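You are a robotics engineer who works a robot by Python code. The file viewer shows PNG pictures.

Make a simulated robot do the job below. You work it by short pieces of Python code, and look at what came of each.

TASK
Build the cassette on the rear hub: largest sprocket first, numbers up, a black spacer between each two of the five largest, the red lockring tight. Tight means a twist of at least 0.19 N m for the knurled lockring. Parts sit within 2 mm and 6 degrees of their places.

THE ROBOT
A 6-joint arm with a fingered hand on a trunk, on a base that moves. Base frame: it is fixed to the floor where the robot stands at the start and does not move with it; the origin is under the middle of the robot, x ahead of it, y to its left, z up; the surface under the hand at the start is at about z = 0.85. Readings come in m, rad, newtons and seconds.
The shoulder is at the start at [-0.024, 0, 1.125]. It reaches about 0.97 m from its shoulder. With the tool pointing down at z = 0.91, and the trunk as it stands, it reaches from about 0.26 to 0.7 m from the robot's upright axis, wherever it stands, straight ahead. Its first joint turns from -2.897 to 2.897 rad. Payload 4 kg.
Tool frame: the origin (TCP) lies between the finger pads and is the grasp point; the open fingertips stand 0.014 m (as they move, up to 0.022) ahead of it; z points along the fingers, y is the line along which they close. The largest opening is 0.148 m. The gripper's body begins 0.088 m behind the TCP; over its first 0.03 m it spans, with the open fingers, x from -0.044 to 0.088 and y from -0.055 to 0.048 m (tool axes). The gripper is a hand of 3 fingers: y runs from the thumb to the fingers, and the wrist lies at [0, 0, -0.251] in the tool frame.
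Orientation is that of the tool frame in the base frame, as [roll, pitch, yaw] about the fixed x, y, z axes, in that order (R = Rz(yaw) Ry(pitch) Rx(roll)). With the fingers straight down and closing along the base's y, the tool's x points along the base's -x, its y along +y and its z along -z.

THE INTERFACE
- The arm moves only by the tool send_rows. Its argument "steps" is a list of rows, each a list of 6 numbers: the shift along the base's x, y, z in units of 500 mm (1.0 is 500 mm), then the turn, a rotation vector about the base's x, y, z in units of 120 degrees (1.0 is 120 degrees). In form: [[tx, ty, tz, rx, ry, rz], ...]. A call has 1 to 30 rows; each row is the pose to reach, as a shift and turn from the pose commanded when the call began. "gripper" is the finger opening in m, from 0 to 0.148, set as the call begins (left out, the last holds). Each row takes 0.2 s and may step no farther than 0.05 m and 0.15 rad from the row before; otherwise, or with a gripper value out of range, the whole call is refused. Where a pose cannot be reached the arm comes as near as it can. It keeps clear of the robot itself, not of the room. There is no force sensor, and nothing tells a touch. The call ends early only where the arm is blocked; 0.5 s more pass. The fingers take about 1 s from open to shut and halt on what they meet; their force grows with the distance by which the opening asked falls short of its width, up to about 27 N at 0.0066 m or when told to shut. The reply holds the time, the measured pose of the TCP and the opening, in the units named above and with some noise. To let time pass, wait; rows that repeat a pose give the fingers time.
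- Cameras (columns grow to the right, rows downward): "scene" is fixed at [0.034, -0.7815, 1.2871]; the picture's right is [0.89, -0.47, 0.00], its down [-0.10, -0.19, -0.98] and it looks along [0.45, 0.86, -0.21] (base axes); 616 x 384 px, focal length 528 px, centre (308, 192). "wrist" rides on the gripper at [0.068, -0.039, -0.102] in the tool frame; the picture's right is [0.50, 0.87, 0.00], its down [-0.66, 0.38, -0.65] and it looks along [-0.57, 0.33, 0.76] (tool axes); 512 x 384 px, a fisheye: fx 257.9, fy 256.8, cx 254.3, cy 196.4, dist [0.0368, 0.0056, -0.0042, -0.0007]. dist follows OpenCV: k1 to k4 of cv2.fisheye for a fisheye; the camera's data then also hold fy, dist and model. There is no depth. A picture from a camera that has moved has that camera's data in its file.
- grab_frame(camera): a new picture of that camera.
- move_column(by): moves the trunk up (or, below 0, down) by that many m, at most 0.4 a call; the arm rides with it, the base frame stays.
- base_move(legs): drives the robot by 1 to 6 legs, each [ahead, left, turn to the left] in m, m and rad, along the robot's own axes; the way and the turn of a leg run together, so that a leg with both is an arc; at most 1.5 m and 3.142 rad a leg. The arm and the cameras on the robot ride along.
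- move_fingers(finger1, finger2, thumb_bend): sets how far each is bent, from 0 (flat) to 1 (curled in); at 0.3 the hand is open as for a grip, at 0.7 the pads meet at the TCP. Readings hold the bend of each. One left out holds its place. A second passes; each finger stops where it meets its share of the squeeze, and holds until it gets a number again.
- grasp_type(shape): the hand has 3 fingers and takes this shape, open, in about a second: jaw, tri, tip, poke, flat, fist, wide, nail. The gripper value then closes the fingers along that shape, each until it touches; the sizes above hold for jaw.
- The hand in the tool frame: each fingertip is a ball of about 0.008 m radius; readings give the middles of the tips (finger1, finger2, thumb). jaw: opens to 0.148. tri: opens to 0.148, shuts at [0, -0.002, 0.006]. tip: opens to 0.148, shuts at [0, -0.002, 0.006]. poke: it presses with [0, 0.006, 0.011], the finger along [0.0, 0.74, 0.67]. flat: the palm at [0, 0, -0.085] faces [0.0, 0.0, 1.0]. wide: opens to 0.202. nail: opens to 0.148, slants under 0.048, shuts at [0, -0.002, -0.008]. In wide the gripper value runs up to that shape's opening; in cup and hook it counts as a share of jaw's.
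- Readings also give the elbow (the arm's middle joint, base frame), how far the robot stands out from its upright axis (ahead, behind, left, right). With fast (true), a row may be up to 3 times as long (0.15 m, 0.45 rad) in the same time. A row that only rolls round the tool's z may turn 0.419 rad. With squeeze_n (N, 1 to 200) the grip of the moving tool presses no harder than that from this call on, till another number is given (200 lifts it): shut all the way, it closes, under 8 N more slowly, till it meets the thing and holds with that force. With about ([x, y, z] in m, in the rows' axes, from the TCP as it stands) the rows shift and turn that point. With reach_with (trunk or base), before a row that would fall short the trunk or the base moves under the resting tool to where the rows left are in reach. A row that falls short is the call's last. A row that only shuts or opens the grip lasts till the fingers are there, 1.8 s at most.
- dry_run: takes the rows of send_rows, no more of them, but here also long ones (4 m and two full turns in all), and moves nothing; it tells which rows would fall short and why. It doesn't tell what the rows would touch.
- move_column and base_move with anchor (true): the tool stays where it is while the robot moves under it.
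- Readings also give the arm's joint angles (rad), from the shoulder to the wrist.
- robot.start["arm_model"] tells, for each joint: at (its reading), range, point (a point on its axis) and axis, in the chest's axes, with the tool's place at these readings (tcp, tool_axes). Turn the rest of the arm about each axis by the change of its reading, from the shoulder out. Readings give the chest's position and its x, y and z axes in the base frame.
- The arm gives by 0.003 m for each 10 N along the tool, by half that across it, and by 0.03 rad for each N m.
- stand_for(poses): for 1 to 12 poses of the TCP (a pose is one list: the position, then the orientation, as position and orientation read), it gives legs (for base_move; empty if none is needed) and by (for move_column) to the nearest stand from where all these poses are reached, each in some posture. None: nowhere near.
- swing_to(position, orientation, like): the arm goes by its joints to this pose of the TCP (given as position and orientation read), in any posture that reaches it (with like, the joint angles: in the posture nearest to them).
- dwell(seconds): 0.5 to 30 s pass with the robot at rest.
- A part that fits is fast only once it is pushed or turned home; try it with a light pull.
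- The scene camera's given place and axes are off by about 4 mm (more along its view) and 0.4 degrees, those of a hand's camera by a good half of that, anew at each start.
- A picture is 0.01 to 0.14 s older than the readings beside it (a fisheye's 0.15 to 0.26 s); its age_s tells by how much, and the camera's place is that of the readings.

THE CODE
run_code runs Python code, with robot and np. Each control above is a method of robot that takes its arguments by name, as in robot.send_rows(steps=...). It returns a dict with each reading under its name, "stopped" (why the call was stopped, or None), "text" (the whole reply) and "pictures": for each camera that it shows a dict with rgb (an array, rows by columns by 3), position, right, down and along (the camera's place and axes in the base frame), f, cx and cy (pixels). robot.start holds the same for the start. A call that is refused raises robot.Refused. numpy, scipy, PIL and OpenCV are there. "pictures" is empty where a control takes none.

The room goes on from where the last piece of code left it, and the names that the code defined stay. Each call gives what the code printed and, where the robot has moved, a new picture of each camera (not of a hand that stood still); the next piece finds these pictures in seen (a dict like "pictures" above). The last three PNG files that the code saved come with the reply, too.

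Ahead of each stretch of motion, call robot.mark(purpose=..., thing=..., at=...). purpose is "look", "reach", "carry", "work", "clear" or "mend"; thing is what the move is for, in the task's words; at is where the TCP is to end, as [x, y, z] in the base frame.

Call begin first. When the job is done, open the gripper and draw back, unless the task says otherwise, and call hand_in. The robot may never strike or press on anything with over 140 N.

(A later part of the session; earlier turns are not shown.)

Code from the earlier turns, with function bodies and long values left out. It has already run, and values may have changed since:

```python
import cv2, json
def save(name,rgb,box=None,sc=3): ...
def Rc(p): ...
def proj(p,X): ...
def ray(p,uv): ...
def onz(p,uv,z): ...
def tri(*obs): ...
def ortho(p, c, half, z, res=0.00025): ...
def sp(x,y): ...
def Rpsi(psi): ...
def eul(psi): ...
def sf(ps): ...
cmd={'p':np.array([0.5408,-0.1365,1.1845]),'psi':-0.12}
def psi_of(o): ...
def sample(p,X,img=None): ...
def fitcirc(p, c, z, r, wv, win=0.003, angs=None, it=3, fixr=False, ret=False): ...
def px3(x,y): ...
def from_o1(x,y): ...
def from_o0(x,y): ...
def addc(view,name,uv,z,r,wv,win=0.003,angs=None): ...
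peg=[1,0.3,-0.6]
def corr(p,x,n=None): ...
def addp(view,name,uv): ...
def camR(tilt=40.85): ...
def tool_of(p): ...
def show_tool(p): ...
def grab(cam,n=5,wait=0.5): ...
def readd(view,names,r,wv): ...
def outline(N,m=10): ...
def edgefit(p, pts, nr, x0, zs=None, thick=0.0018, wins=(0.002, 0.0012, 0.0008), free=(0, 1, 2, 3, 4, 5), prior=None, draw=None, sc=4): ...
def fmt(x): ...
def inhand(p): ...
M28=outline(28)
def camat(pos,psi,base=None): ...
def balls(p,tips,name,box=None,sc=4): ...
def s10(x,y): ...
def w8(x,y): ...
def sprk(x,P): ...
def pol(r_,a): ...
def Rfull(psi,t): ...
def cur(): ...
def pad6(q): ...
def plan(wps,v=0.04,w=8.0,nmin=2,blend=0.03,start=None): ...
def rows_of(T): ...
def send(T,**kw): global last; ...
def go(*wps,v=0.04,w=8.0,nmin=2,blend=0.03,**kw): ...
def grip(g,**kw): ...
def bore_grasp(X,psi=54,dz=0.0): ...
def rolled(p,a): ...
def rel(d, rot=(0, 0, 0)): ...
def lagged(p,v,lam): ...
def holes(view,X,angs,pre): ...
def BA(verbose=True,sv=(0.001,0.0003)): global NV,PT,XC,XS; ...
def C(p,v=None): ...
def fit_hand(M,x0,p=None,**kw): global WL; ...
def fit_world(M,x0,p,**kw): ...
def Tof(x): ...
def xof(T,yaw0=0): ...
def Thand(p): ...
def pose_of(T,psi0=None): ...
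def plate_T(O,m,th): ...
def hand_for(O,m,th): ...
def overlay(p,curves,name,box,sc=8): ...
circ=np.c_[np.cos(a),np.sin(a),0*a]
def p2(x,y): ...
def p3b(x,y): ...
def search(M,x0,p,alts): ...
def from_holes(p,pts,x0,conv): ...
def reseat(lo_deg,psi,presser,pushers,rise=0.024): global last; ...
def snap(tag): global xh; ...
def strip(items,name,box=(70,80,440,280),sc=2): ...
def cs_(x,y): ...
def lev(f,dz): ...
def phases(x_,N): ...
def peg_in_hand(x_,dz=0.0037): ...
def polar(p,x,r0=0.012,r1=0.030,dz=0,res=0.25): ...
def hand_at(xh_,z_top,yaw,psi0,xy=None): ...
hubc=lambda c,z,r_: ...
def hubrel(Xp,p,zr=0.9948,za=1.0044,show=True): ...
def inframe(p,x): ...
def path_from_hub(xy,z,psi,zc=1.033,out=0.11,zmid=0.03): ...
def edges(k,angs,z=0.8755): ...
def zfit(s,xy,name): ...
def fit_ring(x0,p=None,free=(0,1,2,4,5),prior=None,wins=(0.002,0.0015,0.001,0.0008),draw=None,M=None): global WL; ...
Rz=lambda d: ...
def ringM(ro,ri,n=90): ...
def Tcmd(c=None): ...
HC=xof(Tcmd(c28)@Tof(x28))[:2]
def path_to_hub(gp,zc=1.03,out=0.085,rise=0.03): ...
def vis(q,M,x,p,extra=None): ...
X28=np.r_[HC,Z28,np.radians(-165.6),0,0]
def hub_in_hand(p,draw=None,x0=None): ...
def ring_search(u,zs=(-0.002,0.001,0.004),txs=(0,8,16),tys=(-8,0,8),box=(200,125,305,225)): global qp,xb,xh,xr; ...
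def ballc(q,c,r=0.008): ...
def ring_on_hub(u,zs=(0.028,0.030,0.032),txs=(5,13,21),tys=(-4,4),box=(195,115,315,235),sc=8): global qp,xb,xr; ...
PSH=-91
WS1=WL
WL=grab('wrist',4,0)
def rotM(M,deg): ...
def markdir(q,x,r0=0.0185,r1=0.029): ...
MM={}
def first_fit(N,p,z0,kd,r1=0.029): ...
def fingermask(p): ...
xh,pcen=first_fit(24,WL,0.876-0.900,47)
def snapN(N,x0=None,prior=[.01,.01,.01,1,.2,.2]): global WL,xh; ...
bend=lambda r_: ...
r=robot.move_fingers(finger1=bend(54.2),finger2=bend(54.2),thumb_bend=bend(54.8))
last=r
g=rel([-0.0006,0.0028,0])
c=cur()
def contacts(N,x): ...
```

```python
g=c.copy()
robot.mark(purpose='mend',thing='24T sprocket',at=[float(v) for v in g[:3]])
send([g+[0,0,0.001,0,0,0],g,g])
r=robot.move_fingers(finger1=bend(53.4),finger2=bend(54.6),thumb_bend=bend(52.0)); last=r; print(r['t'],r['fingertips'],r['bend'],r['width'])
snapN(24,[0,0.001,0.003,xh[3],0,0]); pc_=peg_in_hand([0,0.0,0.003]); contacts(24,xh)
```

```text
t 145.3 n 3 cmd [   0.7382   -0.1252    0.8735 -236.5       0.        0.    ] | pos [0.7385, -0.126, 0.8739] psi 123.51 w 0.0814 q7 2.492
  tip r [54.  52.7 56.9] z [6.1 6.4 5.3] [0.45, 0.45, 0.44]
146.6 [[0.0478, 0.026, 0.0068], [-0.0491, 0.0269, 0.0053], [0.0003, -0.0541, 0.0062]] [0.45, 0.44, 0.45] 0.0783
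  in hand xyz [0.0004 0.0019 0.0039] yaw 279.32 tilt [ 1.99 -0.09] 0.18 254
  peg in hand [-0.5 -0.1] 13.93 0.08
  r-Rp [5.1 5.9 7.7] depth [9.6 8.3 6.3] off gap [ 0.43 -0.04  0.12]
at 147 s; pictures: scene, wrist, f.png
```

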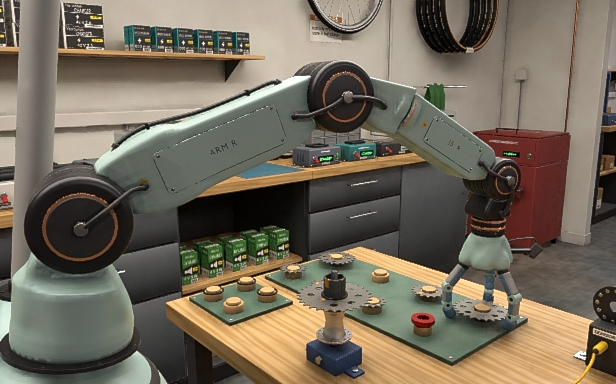

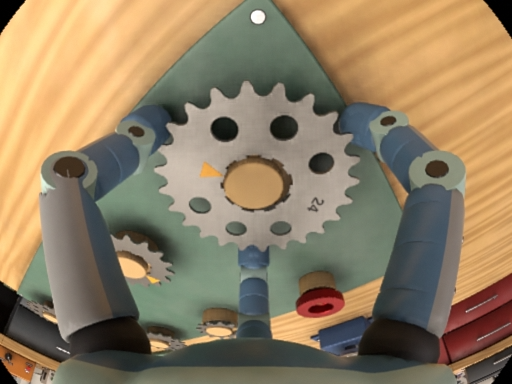

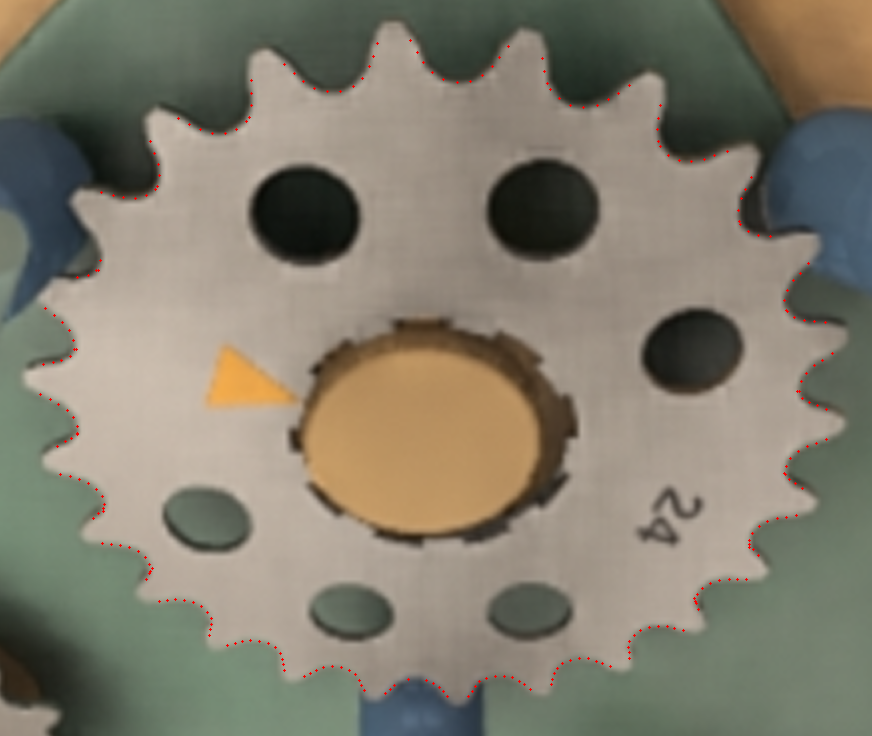

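```python
g=rel([-0.0006,-0.0013,0])
robot.mark(purpose='carry',thing='24T sprocket',at=[0.4262,-0.1187,0.998])
send([g+[0,0,z,0,0,0] for z in (0.001,0.002,0.0035,0.0035)])
snapN(24); pc_=peg_in_hand([0,0.001,-0.0005]); contacts(24,xh)
```

```text
t 147.6 n 4 cmd [   0.7397   -0.125     0.877  -236.5       0.        0.    ] | pos [0.7416, -0.1255, 0.877] psi 123.51 w 0.0783 q7 2.494
  tip r [54.8 57.  53.5] z [6.  5.9 6.3] [0.45, 0.44, 0.45]
  in hand xyz [0.0009 0.0026 0.0032] yaw 278.41 tilt [2.07 0.2 ] 0.19 240
  peg in hand [1.1 1.2] 14.02 0.07
  r-Rp [5.5 6.2 7.8] depth [8.4 8.  5.6] off gap [0.42 0.01 0.17]
at 148 s; pictures: scene, wrist, f.png
```

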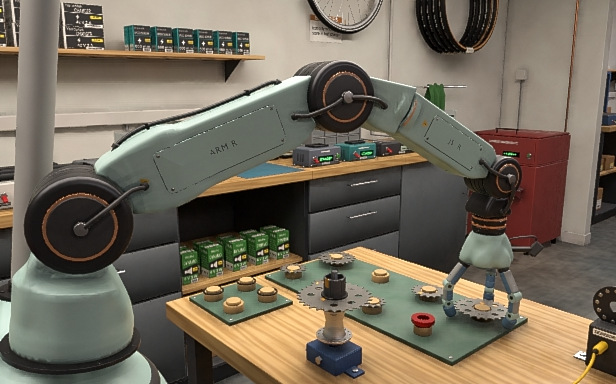

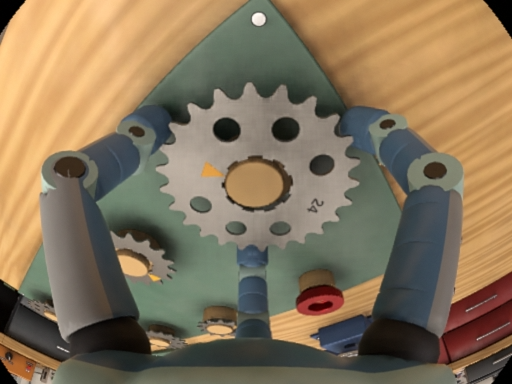

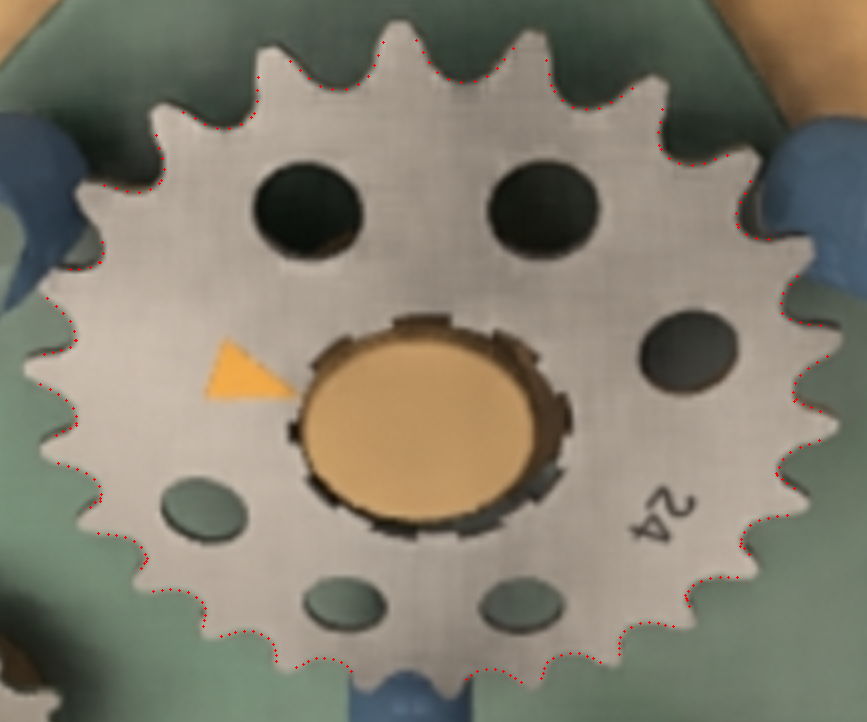

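```python
g=cur()
send([g+[0,0,z,0,0,0] for z in (0.002,0.005,0.009,0.013,0.013)])
snapN(24); contacts(24,xh)
```

```text
t 148.8 n 5 cmd [   0.7397   -0.125     0.89   -236.5       0.        0.    ] | pos [0.7408, -0.1242, 0.8906] psi 123.51 w 0.0783 q7 2.494
  tip r [54.8 56.  52.1] z [6.  6.2 6.2] [0.45, 0.44, 0.46]
  in hand xyz [0.0005 0.0038 0.0035] yaw 279.01 tilt [ 2.36 -0.1 ] 0.19 242
  r-Rp [4.6 5.  7.6] depth [8.6 8.9 5.6] off gap [ 0.45 -0.12  0.19]
at 149 s; pictures: scene, wrist, f.png
```

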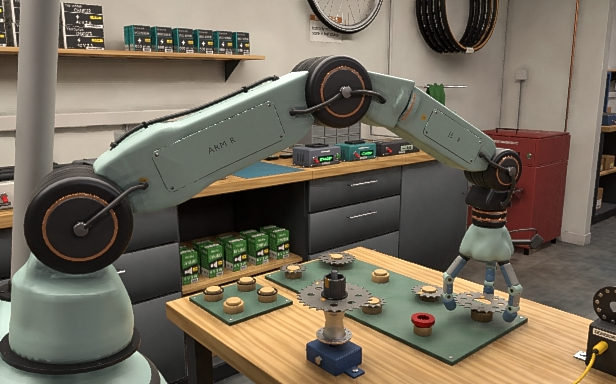

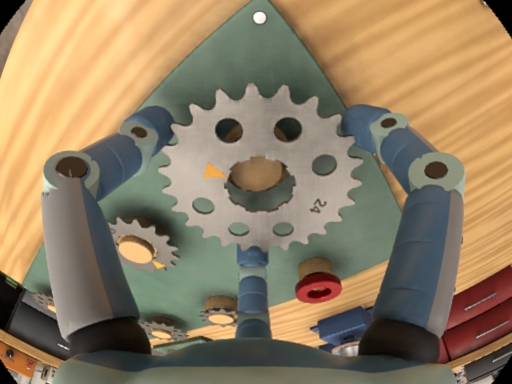

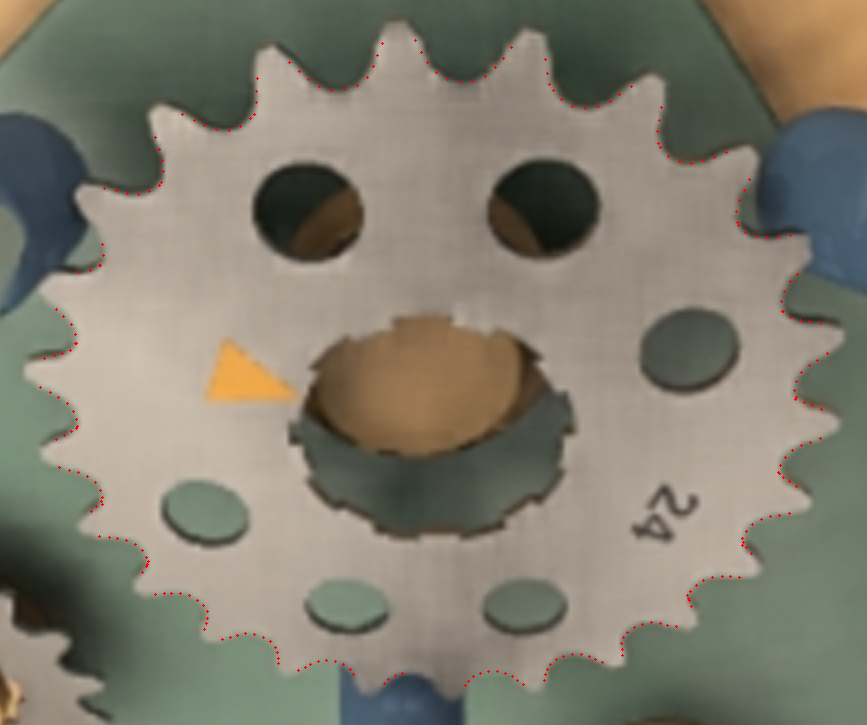

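```python
qs=inhand(WS1); xs_=np.array([0.0001,-0.0008,-0.0286,0,np.radians(-1.11),np.radians(-0.41)])
for off in ([0.0001,-0.0003],[-0.0002,-0.0005]):
    print('hub key',markdir(inframe(qs,xs_),np.array([off[0],off[1],0.0297,0,0,0]),0.0140,0.0172)-166+360)
KEY=192.8
gp=hand_at(xh,0.9935+0.0018+0.003,KEY,PSH,HC); print(gp)
T=plan(path_to_hub(gp,zc=1.03,out=0.12,rise=0.025),v=0.028,w=7.5,blend=0.018); print(T[:,:4].round(3))
robot.mark(purpose='carry',thing='24T sprocket',at=[float(v) for v in gp[:3]])
send(list(T)+[T[-1],T[-1]])
snapN(24); contacts(24,xh)
save('w.png',WL['rgb'],(205,135,325,235),9)
```

```text
hub key 193.2556074439402
hub key 193.84023674217352
[  0.42226193  -0.11874666   0.99499661 -86.20766053  -0.05834208
   2.36158503]
[[   0.74    -0.125    0.898 -236.5  ]
 [   0.735   -0.125    0.918 -233.561]
 [   0.722   -0.125    0.925 -226.21 ]
 [   0.71    -0.124    0.932 -218.86 ]
 [   0.697   -0.124    0.94  -211.509]
 [   0.685   -0.124    0.947 -204.159]
 [   0.672   -0.124    0.954 -196.808]
 [   0.66    -0.123    0.962 -189.458]
 [   0.647   -0.123    0.969 -182.107]
 [   0.635   -0.123    0.976 -174.757]
 [   0.622   -0.123    0.983 -167.406]
 [   0.61    -0.122    0.991 -160.056]
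 [   0.597   -0.122    0.998 -152.705]
 [   0.585   -0.122    1.005 -145.355]
 [   0.572   -0.122    1.012 -138.004]
 [   0.56    -0.121    1.02  -130.654]
 [   0.547   -0.121    1.027 -123.304]
 [   0.527   -0.121    1.03  -115.953]
 [   0.501   -0.12     1.03  -108.603]
 [   0.475   -0.12     1.03  -101.252]
 [   0.449   -0.119    1.03   -93.902]
 [   0.425   -0.119    1.025  -86.897]
 [   0.422   -0.119    1.003  -86.208]
 [   0.422   -0.119    0.995  -86.208]]
t 154.1 n 26 cmd [  0.4223  -0.1187   0.995  -86.2077  -0.0583   2.3616] | pos [0.4228, -0.1183, 0.9962] psi -86.44 w 0.078 q7 -0.176
  tip r [54.8 56.  52.1] z [6.  6.2 6.2] [0.45, 0.44, 0.46]
  in hand xyz [0.0001 0.0041 0.004 ] yaw 278.98 tilt [2.76 0.23] 0.27 200
  r-Rp [4.1 5.2 8. ] depth [9.6 9.3 5.7] off gap [ 0.46 -0.16  0.22]
at 154 s; pictures: scene, wrist, f.png, w.png
```

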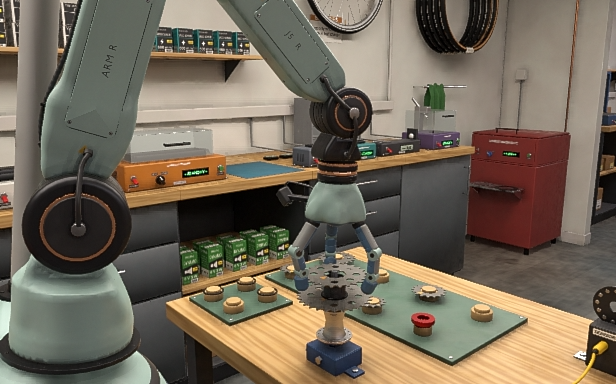

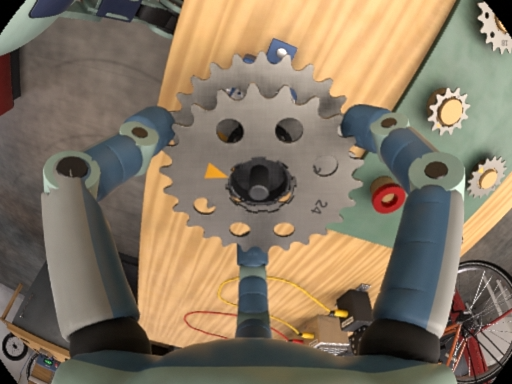

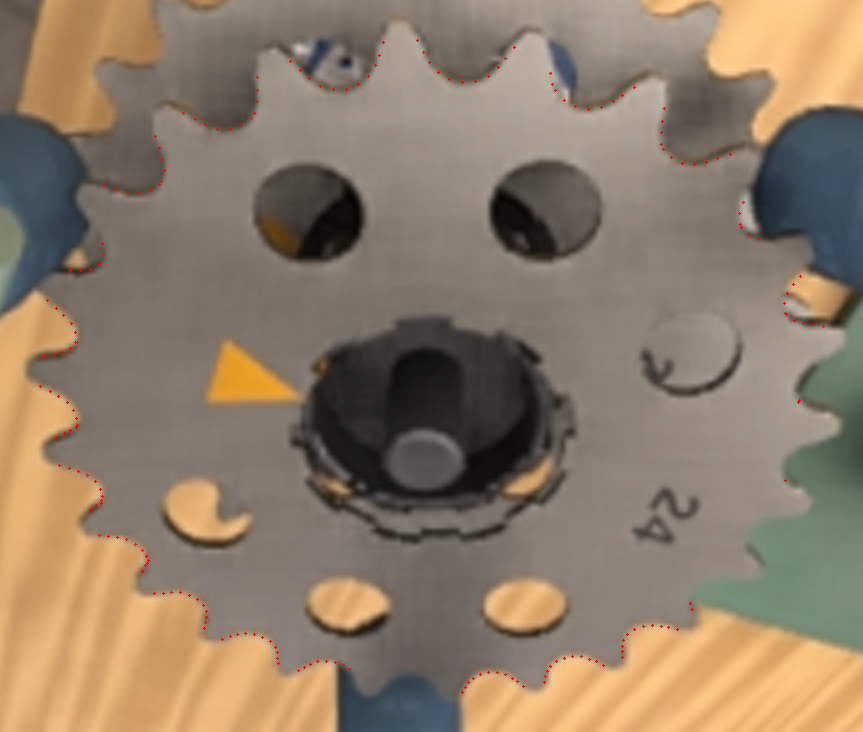

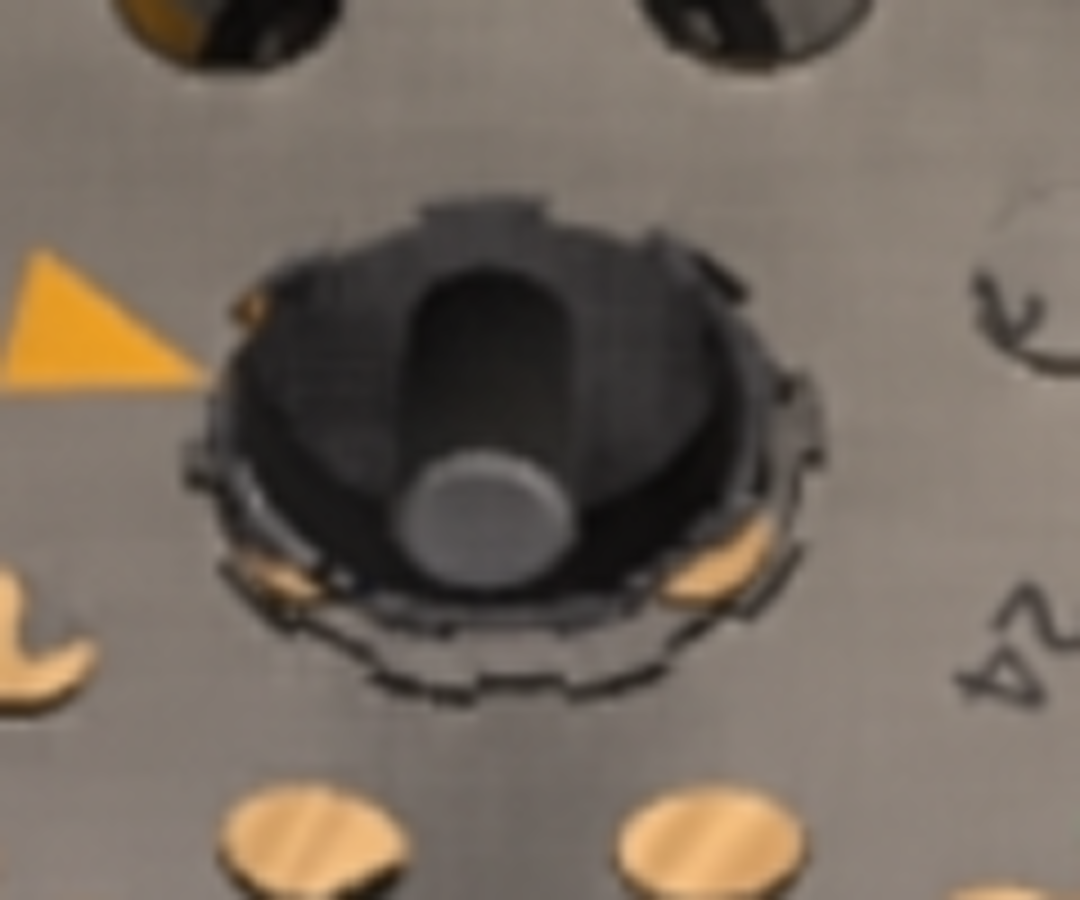

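```python
KEY=193.0
ZR,ZA=0.0296,0.0386
def occl_by_plate(q,N,x,U):
    # True where pixel U is outside the held plate's disc
    Rt=0.0127/2/np.sin(np.pi/N)+0.0035
    P=proj(q,sprk(x,circ*Rt)).astype(np.float32)
    return np.array([cv2.pointPolygonTest(P,(float(u[0]),float(u[1])),False)<0 for u in U])
def hub_fit(N,xheld,p=None,draw='f2.png',Rt=None):
    p=WL if p is None else p; q=inhand(p)
    x0=xof(np.linalg.inv(Tcmd())@Tof(X28),np.radians(-165.6-cmd['psi'])); x0[4:]+=np.radians([-0.33,0.15])
    ex=(lambda U:occl_by_plate(q,N,xheld,U)) if N else None
    M=vis(q,M28,x0,p,ex)
    x,e,n=edgefit(q,*M,x0,wins=(0.003,0.002,0.0012,0.0008),draw=draw,prior=[.003,.003,.002,.05,.002,.002])
    qp=inframe(q,np.r_[x[:3],0,x[4:]])
    c2,r2,e2=fitcirc(qp,[0,0],ZA,0.0045,[1,1,1],0.0018)
    c1,r1,e1=fitcirc(qp,c2,ZR,0.01425,[-1,-1,-1],0.001,angs=np.arange(-100,101,4)+30,fixr=True)
    xr=xof(np.linalg.inv(Tof(np.r_[x[:3],0,x[4:]]))@Tof(xheld),xheld[3])
    print('  28T',fmt(x),round(e,2),n,'| dz vs cmd',round((x[2]-x0[2])*1e3,2),'dxy',((x[:2]-x0[:2])*1e3).round(2))
    print('  rim',(c1*1e3).round(2),round(e1,2),'axle',(c2*1e3).round(2),round(r2*1e3,2),round(e2,2))
    hc=(c1+c2)/2
    print('  part-hub',((xr[:2]-hc)*1e3).round(2),'top over rim',round((xr[2]-ZR)*1e3,2),'tilt',np.degrees(xr[4:]).round(2),'key off',round((np.degrees(xr[3]-x[3])+(-165.6-KEY)+180)%360-180,2))
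    return x,qp,xr,hc
xb,qp,xr,hc=hub_fit(24,xh)
S=grab('scene',8,0); s=corr(S,XS)
Xp=xof(Tcmd()@Tof(xh),np.radians(193)); 
xa,e,n=edgefit(s,*MM[24],Xp,wins=(0.003,0.002,0.0015),free=(0,2),draw='f.png',sc=10); print('scene 24',fmt(xa),e,n,'cmd',fmt(Xp))
xc,e,n=edgefit(s,*M28,X28,wins=(0.003,0.002,0.0015),free=(0,2),draw='o.png',sc=10); print('scene 28',fmt(xc),e,n)
lat=np.array([np.cos(np.radians(149.4)),np.sin(np.radians(149.4))]); print('scene lateral part-28T',(xa[:2]-xc[:2])@lat*1e3,' wrist',(Rz(cmd['psi'])[:2,:2]@xr[:2])@lat*1e3)
```

```text
28T xyz [ 0.0005  0.0046 -0.031 ] yaw -79.43 tilt [2.05 0.07] 0.26 91 | dz vs cmd -0.14 dxy [-0.06 -0.6 ]
  rim [-0.13  0.04] 0.12 axle [0.08 0.03] 4.63 0.07
  part-hub [-0.35  0.72] top over rim 5.47 tilt [0.72 0.16] key off -0.19
scene 24 xyz [ 0.4264 -0.1186  0.9997] yaw 192.77 tilt [ 0.36 -0.38] 0.18025377478307256 251 cmd xyz [ 0.4265 -0.1186  0.9989] yaw 192.77 tilt [ 0.36 -0.38]
scene 28 xyz [ 0.4246 -0.1189  0.9649] yaw -165.60 tilt [0. 0.] 0.18039482757442554 283
scene lateral part-28T -1.3540238670953018  wrist -0.4076973892362602
at 154 s; pictures: f2.png, f.png, o.png
```

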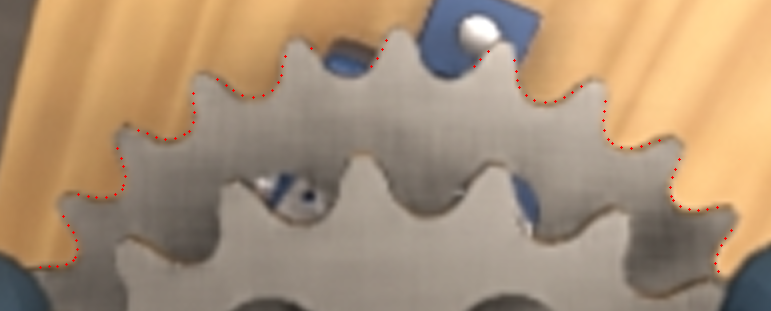

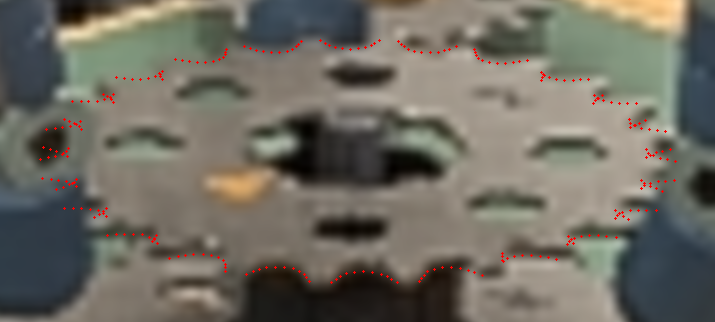

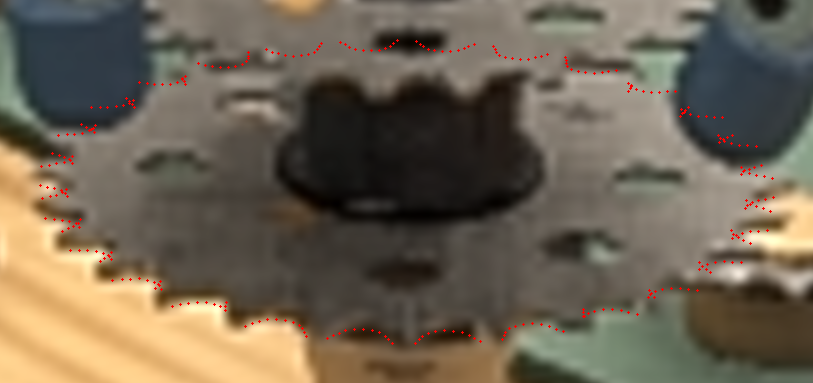

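```python
def scene_lat(N,xheld,box=(305,255,365,290)):
    S=grab('scene',8,0); save('s.png',S['rgb'],box,16); return S
g=rel([-0.0001,-0.0010,-0.0024],(-0.6,-0.1,0.2))
send([g,g,g])
snapN(24); xb,qp,xr,hc=hub_fit(24,xh,draw=None); S=scene_lat(24,xh)
save('w.png',WL['rgb'],(205,135,325,235),9)
```

```text
t 154.8 n 3 cmd [  0.4212  -0.1187   0.9926 -86.0051  -0.1989   2.9534] | pos [0.421, -0.1184, 0.9929] psi -86.03 w 0.078 q7 -0.171
  tip r [54.8 56.  52.1] z [6.  6.2 6.2] [0.45, 0.44, 0.46]
  in hand xyz [0.     0.0041 0.0041] yaw 278.95 tilt [2.67 0.27] 0.27 206
  28T xyz [-0.0004  0.0053 -0.0287] yaw -79.56 tilt [2.63 0.16] 0.29 94 | dz vs cmd -0.23 dxy [-0.98 -1.25]
  rim [ 0.01 -0.25] 0.09 axle [ 0.28 -0.18] 4.58 0.07
  part-hub [0.18 0.54] top over rim 3.23 tilt [0.05 0.11] key off -0.09
at 155 s; pictures: scene, wrist, f.png, s.png, w.png
```

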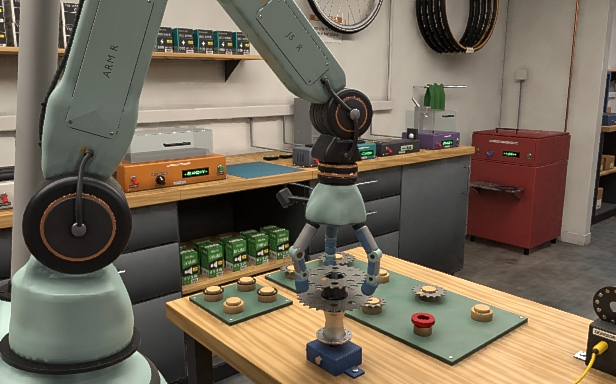

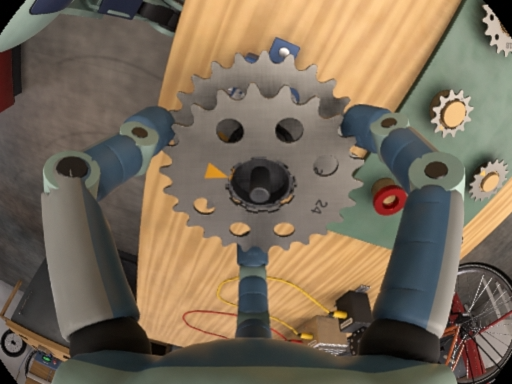

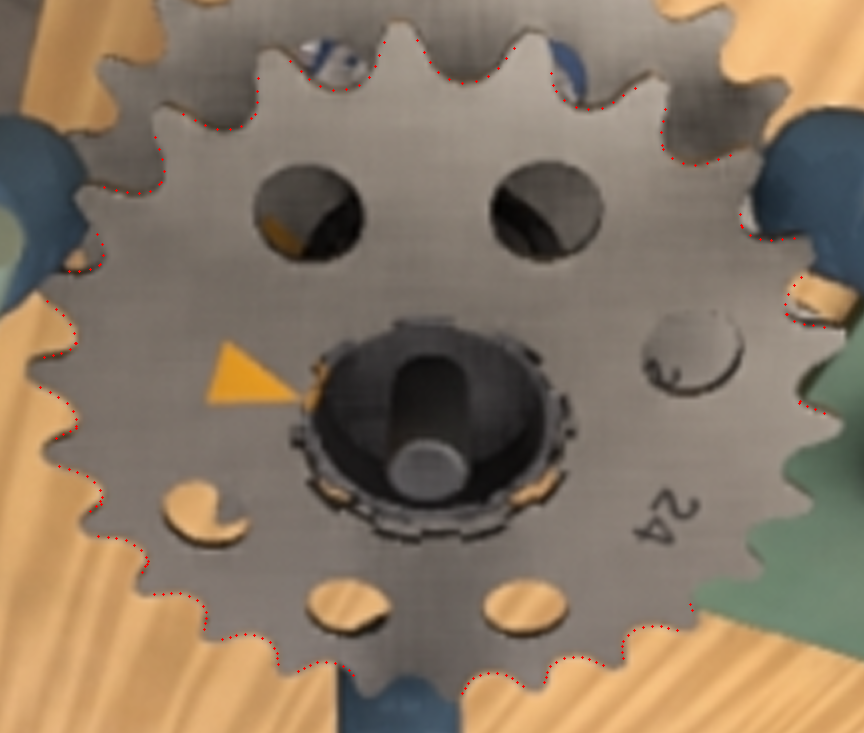

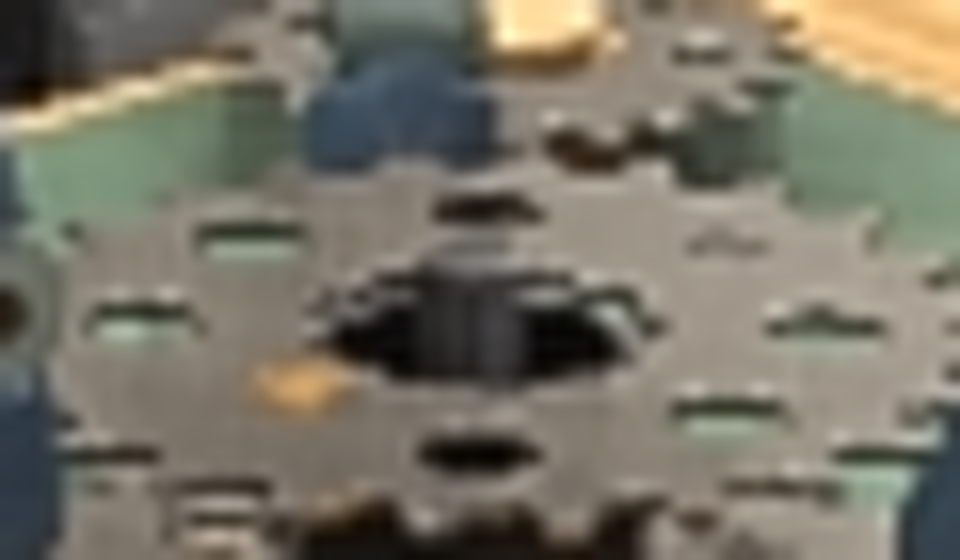

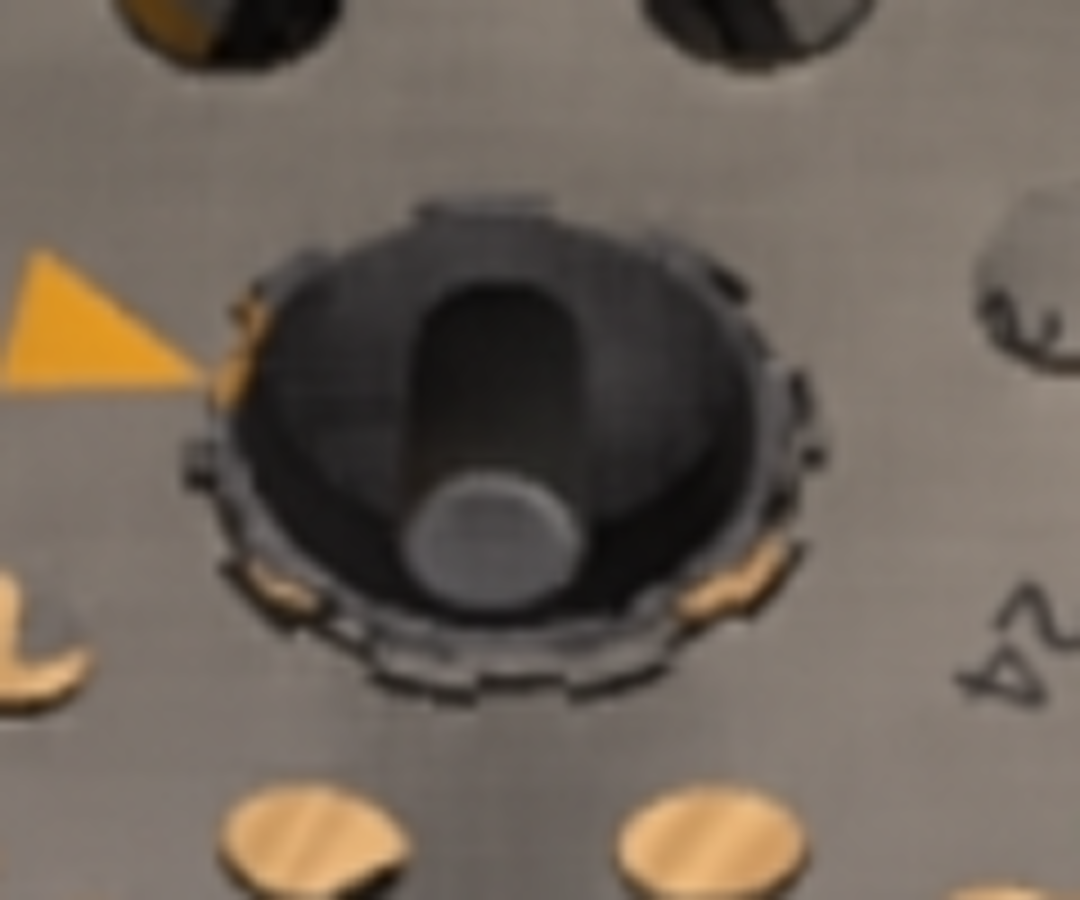

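```python
g=rel([-0.0005,-0.0007,-0.0004])
send([g,g+[0,0,-0.0008,0,0,0],g+[0,0,-0.0018,0,0,0],g+[0,0,-0.0028,0,0,0],g+[0,0,-0.0028,0,0,0]])
snapN(24); contacts(24,xh); xb,qp,xr,hc=hub_fit(24,xh,draw=None); S=scene_lat(24,xh)
save('w.png',WL['rgb'],(205,135,325,235),9)
```

```text
t 156.3 n 5 cmd [  0.4204  -0.1183   0.9895 -86.0051  -0.1989   2.9534] | pos [0.4215, -0.1185, 0.9905] psi -86.03 w 0.0794 q7 -0.168
  tip r [54.8 56.1 54. ] z [6.  6.1 6. ] [0.45, 0.44, 0.45]
  in hand xyz [0.0004 0.0041 0.0045] yaw 278.44 tilt [ 3.48 -0.3 ] 0.26 205
  r-Rp [ 4.3  5.  10. ] depth [ 9.9 10.4  5.2] off gap [-0.48 -0.23  0.21]
  28T xyz [ 0.0005  0.0057 -0.0247] yaw -79.78 tilt [2.58 0.14] 0.31 82 | dz vs cmd 0.56 dxy [-0.56 -1.39]
  rim [0.04 0.1 ] 0.12 axle [0.21 0.11] 4.66 0.09
  part-hub [-0.31 -0.33] top over rim -0.37 tilt [ 0.9  -0.43] key off -0.37
at 156 s; pictures: scene, wrist, f.png, s.png, w.png
```

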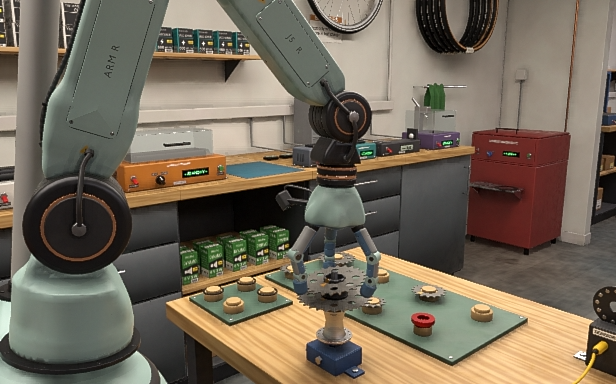

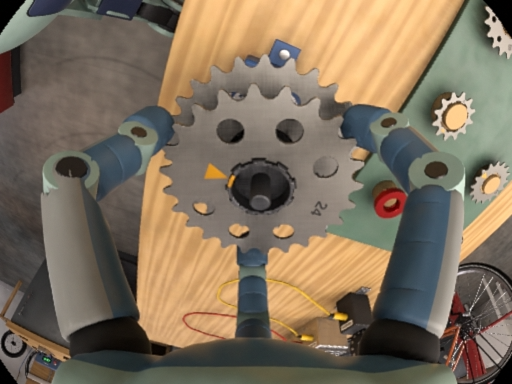

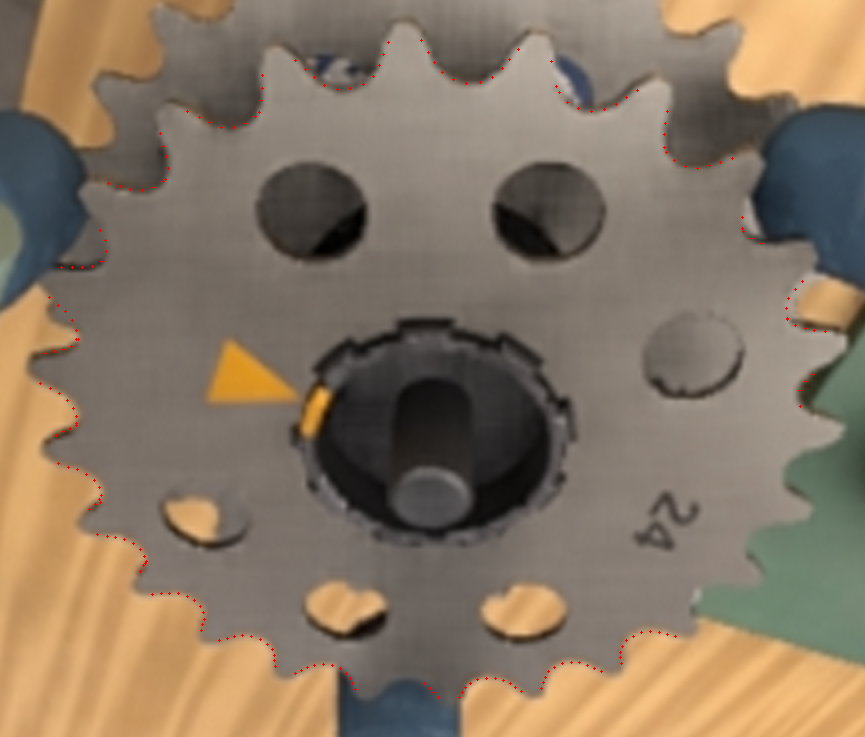

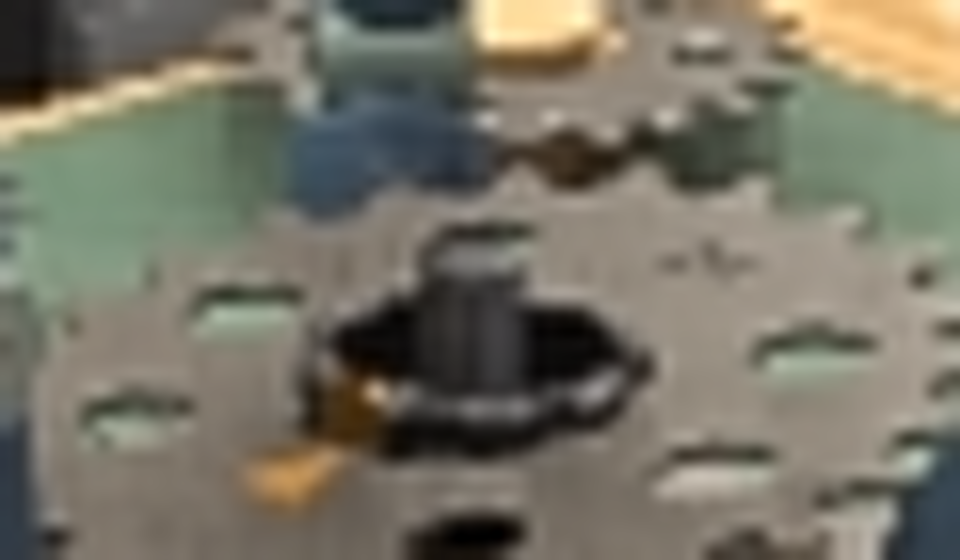

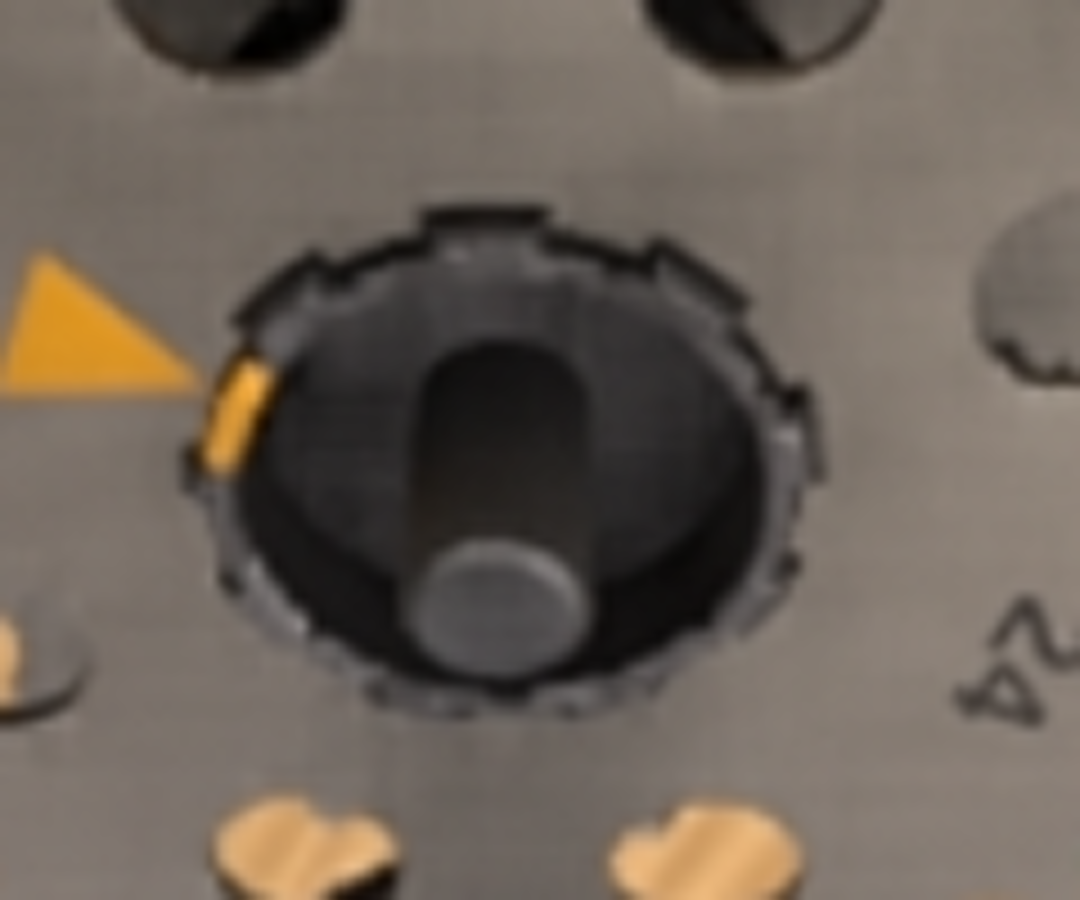

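```python
g=cur()+[0,0,-0.0075,0,0,0]
robot.mark(purpose='carry',thing='24T sprocket',at=[float(v) for v in g[:3]])
send([g+[0,0,z,0,0,0] for z in (0.0055,0.0025,0,0)])
robot.mark(purpose='clear',thing='24T sprocket',at=[float(g[0]),float(g[1]),1.03])
send([g,g+[0,0,0.003,0,0,0]],gripper=0.122,squeeze_n=200)
WL=grab('wrist',4,0); save('w.png',WL['rgb'],(150,30,360,240),5)
S=grab('scene',6,0); save('s.png',S['rgb'],(290,255,380,320),12)
```

```text
t 157.2 n 4 cmd [  0.4204  -0.1183   0.982  -86.0051  -0.1989   2.9534] | pos [0.4203, -0.1182, 0.9836] psi -86.03 w 0.0783 q7 -0.169
  tip r [54.7 54.9 52.3] z [4.2 6.6 6.5] [0.45, 0.45, 0.46]
t 158.7 n 2 cmd [  0.4204  -0.1183   0.985  -86.0051  -0.1989   2.9534] | pos [0.4214, -0.1176, 0.9862] psi -86.03 w 0.1234 q7 -0.169
  tip r [68.6 69.  68.8] z [6.1 6.3 6.3] [0.37, 0.37, 0.37]
at 159 s; pictures: scene, wrist, w.png, s.png
```

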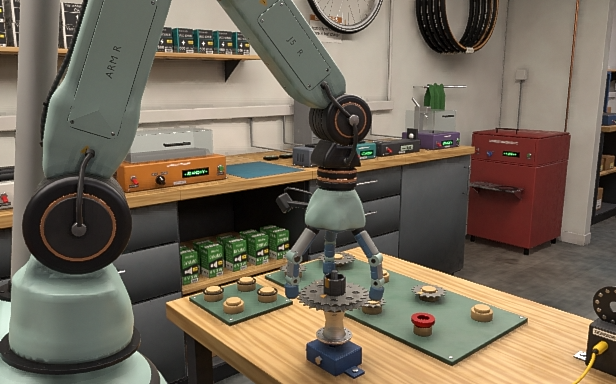

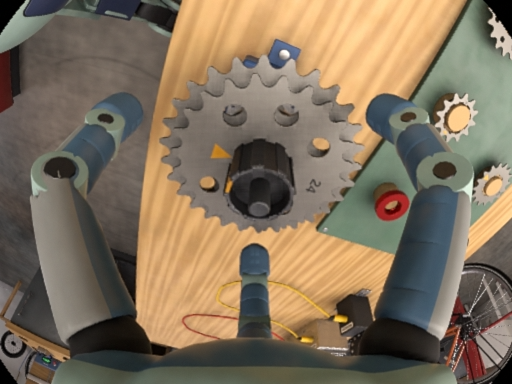

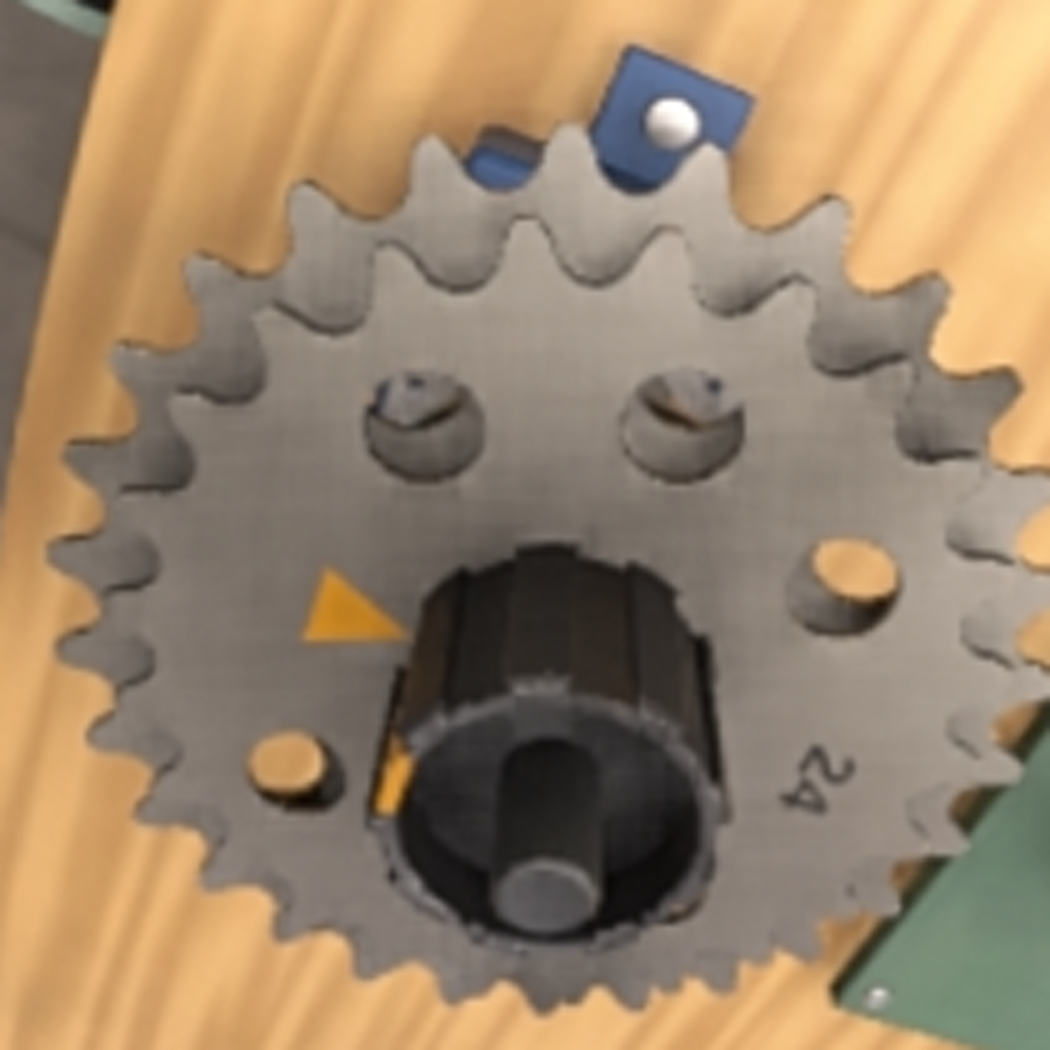

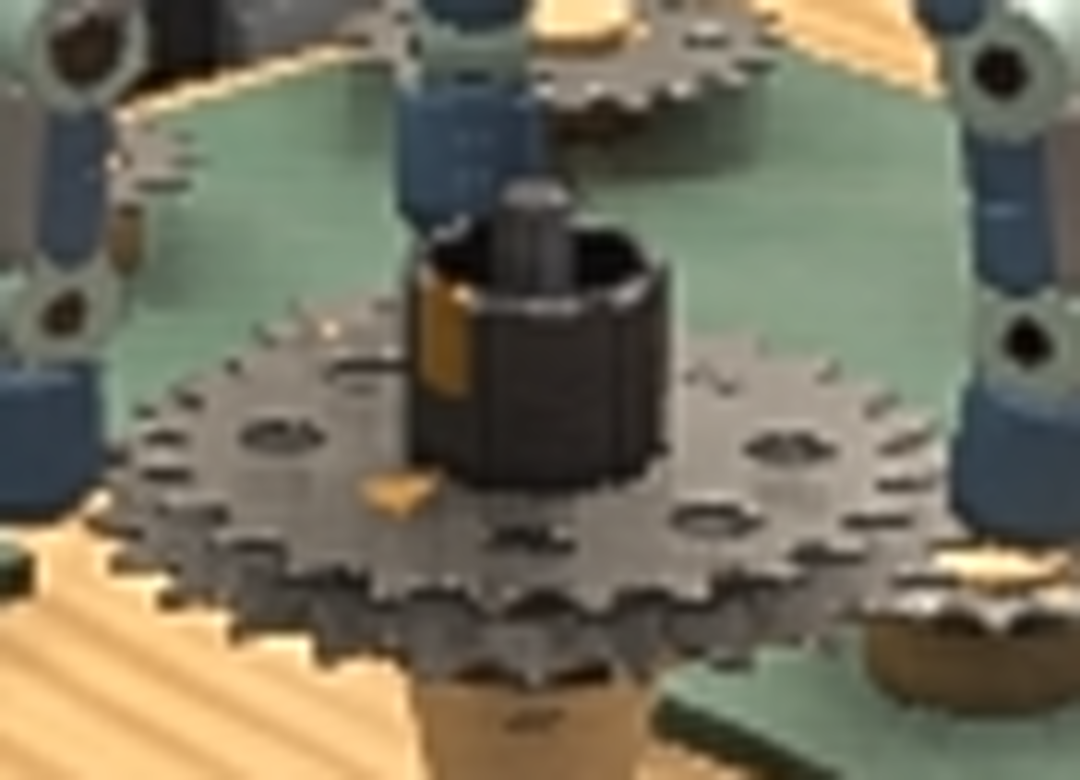

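```python
def stack_check(Ns,p=None):
    p=WL if p is None else p; q=inhand(p)
    x0=xof(np.linalg.inv(Tcmd())@Tof(X28),np.radians(-165.6-cmd['psi'])); x0[4:]+=np.radians([-0.33,0.15])
    x,e,n=edgefit(q,*vis(q,M28,x0,p),x0,wins=(0.003,0.002,0.0012,0.0008),prior=[.003,.003,.003,.05,.004,.004]); print('  28T',fmt(x),round(e,2),n)
    qp=inframe(q,np.r_[x[:3],0,x[4:]])
    for N,z in Ns:
        y0=np.array([0,0,z,np.radians(KEY-cmd['psi']),0,0])
        y,e,n=edgefit(qp,*vis(qp,MM[N],y0,p),y0,wins=(0.002,0.0012,0.0008),prior=[.001,.001,.003,.05,.02,.02],draw='f.png'); print('  ',N,fmt(y),round(e,2),n,'key',round(np.degrees(y[3])+cmd['psi'],2))
    return x,qp
xb,qp=stack_check([(24,0.005)])
SPC={'B':np.array([0.4224,0.1415]),'C':np.array([0.4055,0.2146]),'D':np.array([0.3275,0.1967])}
def rise(z=1.028):
    c=cur(); return send(plan([np.r_[HC,z,c[3],0,0]],v=0.035))
def go_to(xy,z,psi,grip,out=0.085,zmid=0.025):
    c=cur(); d=np.array(xy)-HC; L=np.linalg.norm(d); d/=L; f=out/L
    wp=[np.r_[HC+d*out,c[2],c[3]+(psi-c[3])*f,0,0], np.r_[xy,z+zmid,psi,0,0], np.r_[xy,z,psi,0,0]]
    T=plan(wp,v=0.04,blend=0.022); return send(list(T)+[T[-1],T[-1]],gripper=grip,squeeze_n=200)
rise()
robot.mark(purpose='reach',thing='black spacer',at=[0.4224,0.1415,0.8795])
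go_to(SPC['B'],0.897,cmd['psi'],0.056)
WL=grab('wrist',4,0); q=inhand(WL)
for z in (-0.0195,-0.018,-0.0165):
    c,r_,e=fitcirc(q,[0,0],z,0.014,peg,0.004); print(z,(c*1e3).round(2),round(r_*1e3,2),round(e,2))
save('w.png',WL['rgb'],None,2)
```

```text
28T xyz [ 0.0002  0.0047 -0.0195] yaw -79.86 tilt [2.68 0.17] 0.27 280
   24 xyz [0.0005 0.0005 0.0046] yaw 278.35 tilt [-0.07  0.03] 0.18 233 key 192.35
t 159.8 n 3 cmd [  0.4262  -0.1189   1.028  -86.0051   0.       0.    ] | pos [0.4273, -0.1197, 1.0296] psi -85.98 w 0.1234 q7 -0.194
  tip r [68.6 69.  68.8] z [6.1 6.3 6.3] [0.37, 0.37, 0.37]
t 162.3 n 12 cmd [  0.4224   0.1415   0.897  -86.0051   0.       0.    ] | pos [0.4234, 0.1393, 0.8981] psi -86.03 w 0.0567 q7 0.641
  tip r [36.  34.8 35.7] z [6.3 6.  5.4] [0.55, 0.55, 0.54]
-0.0195 [-2.29  0.2 ] 14.07 0.06
-0.018 [-3.1  -0.28] 13.89 0.06
-0.0165 [-3.9  -0.75] 13.72 0.06
at 162 s; pictures: scene, wrist, f.png, w.png
```

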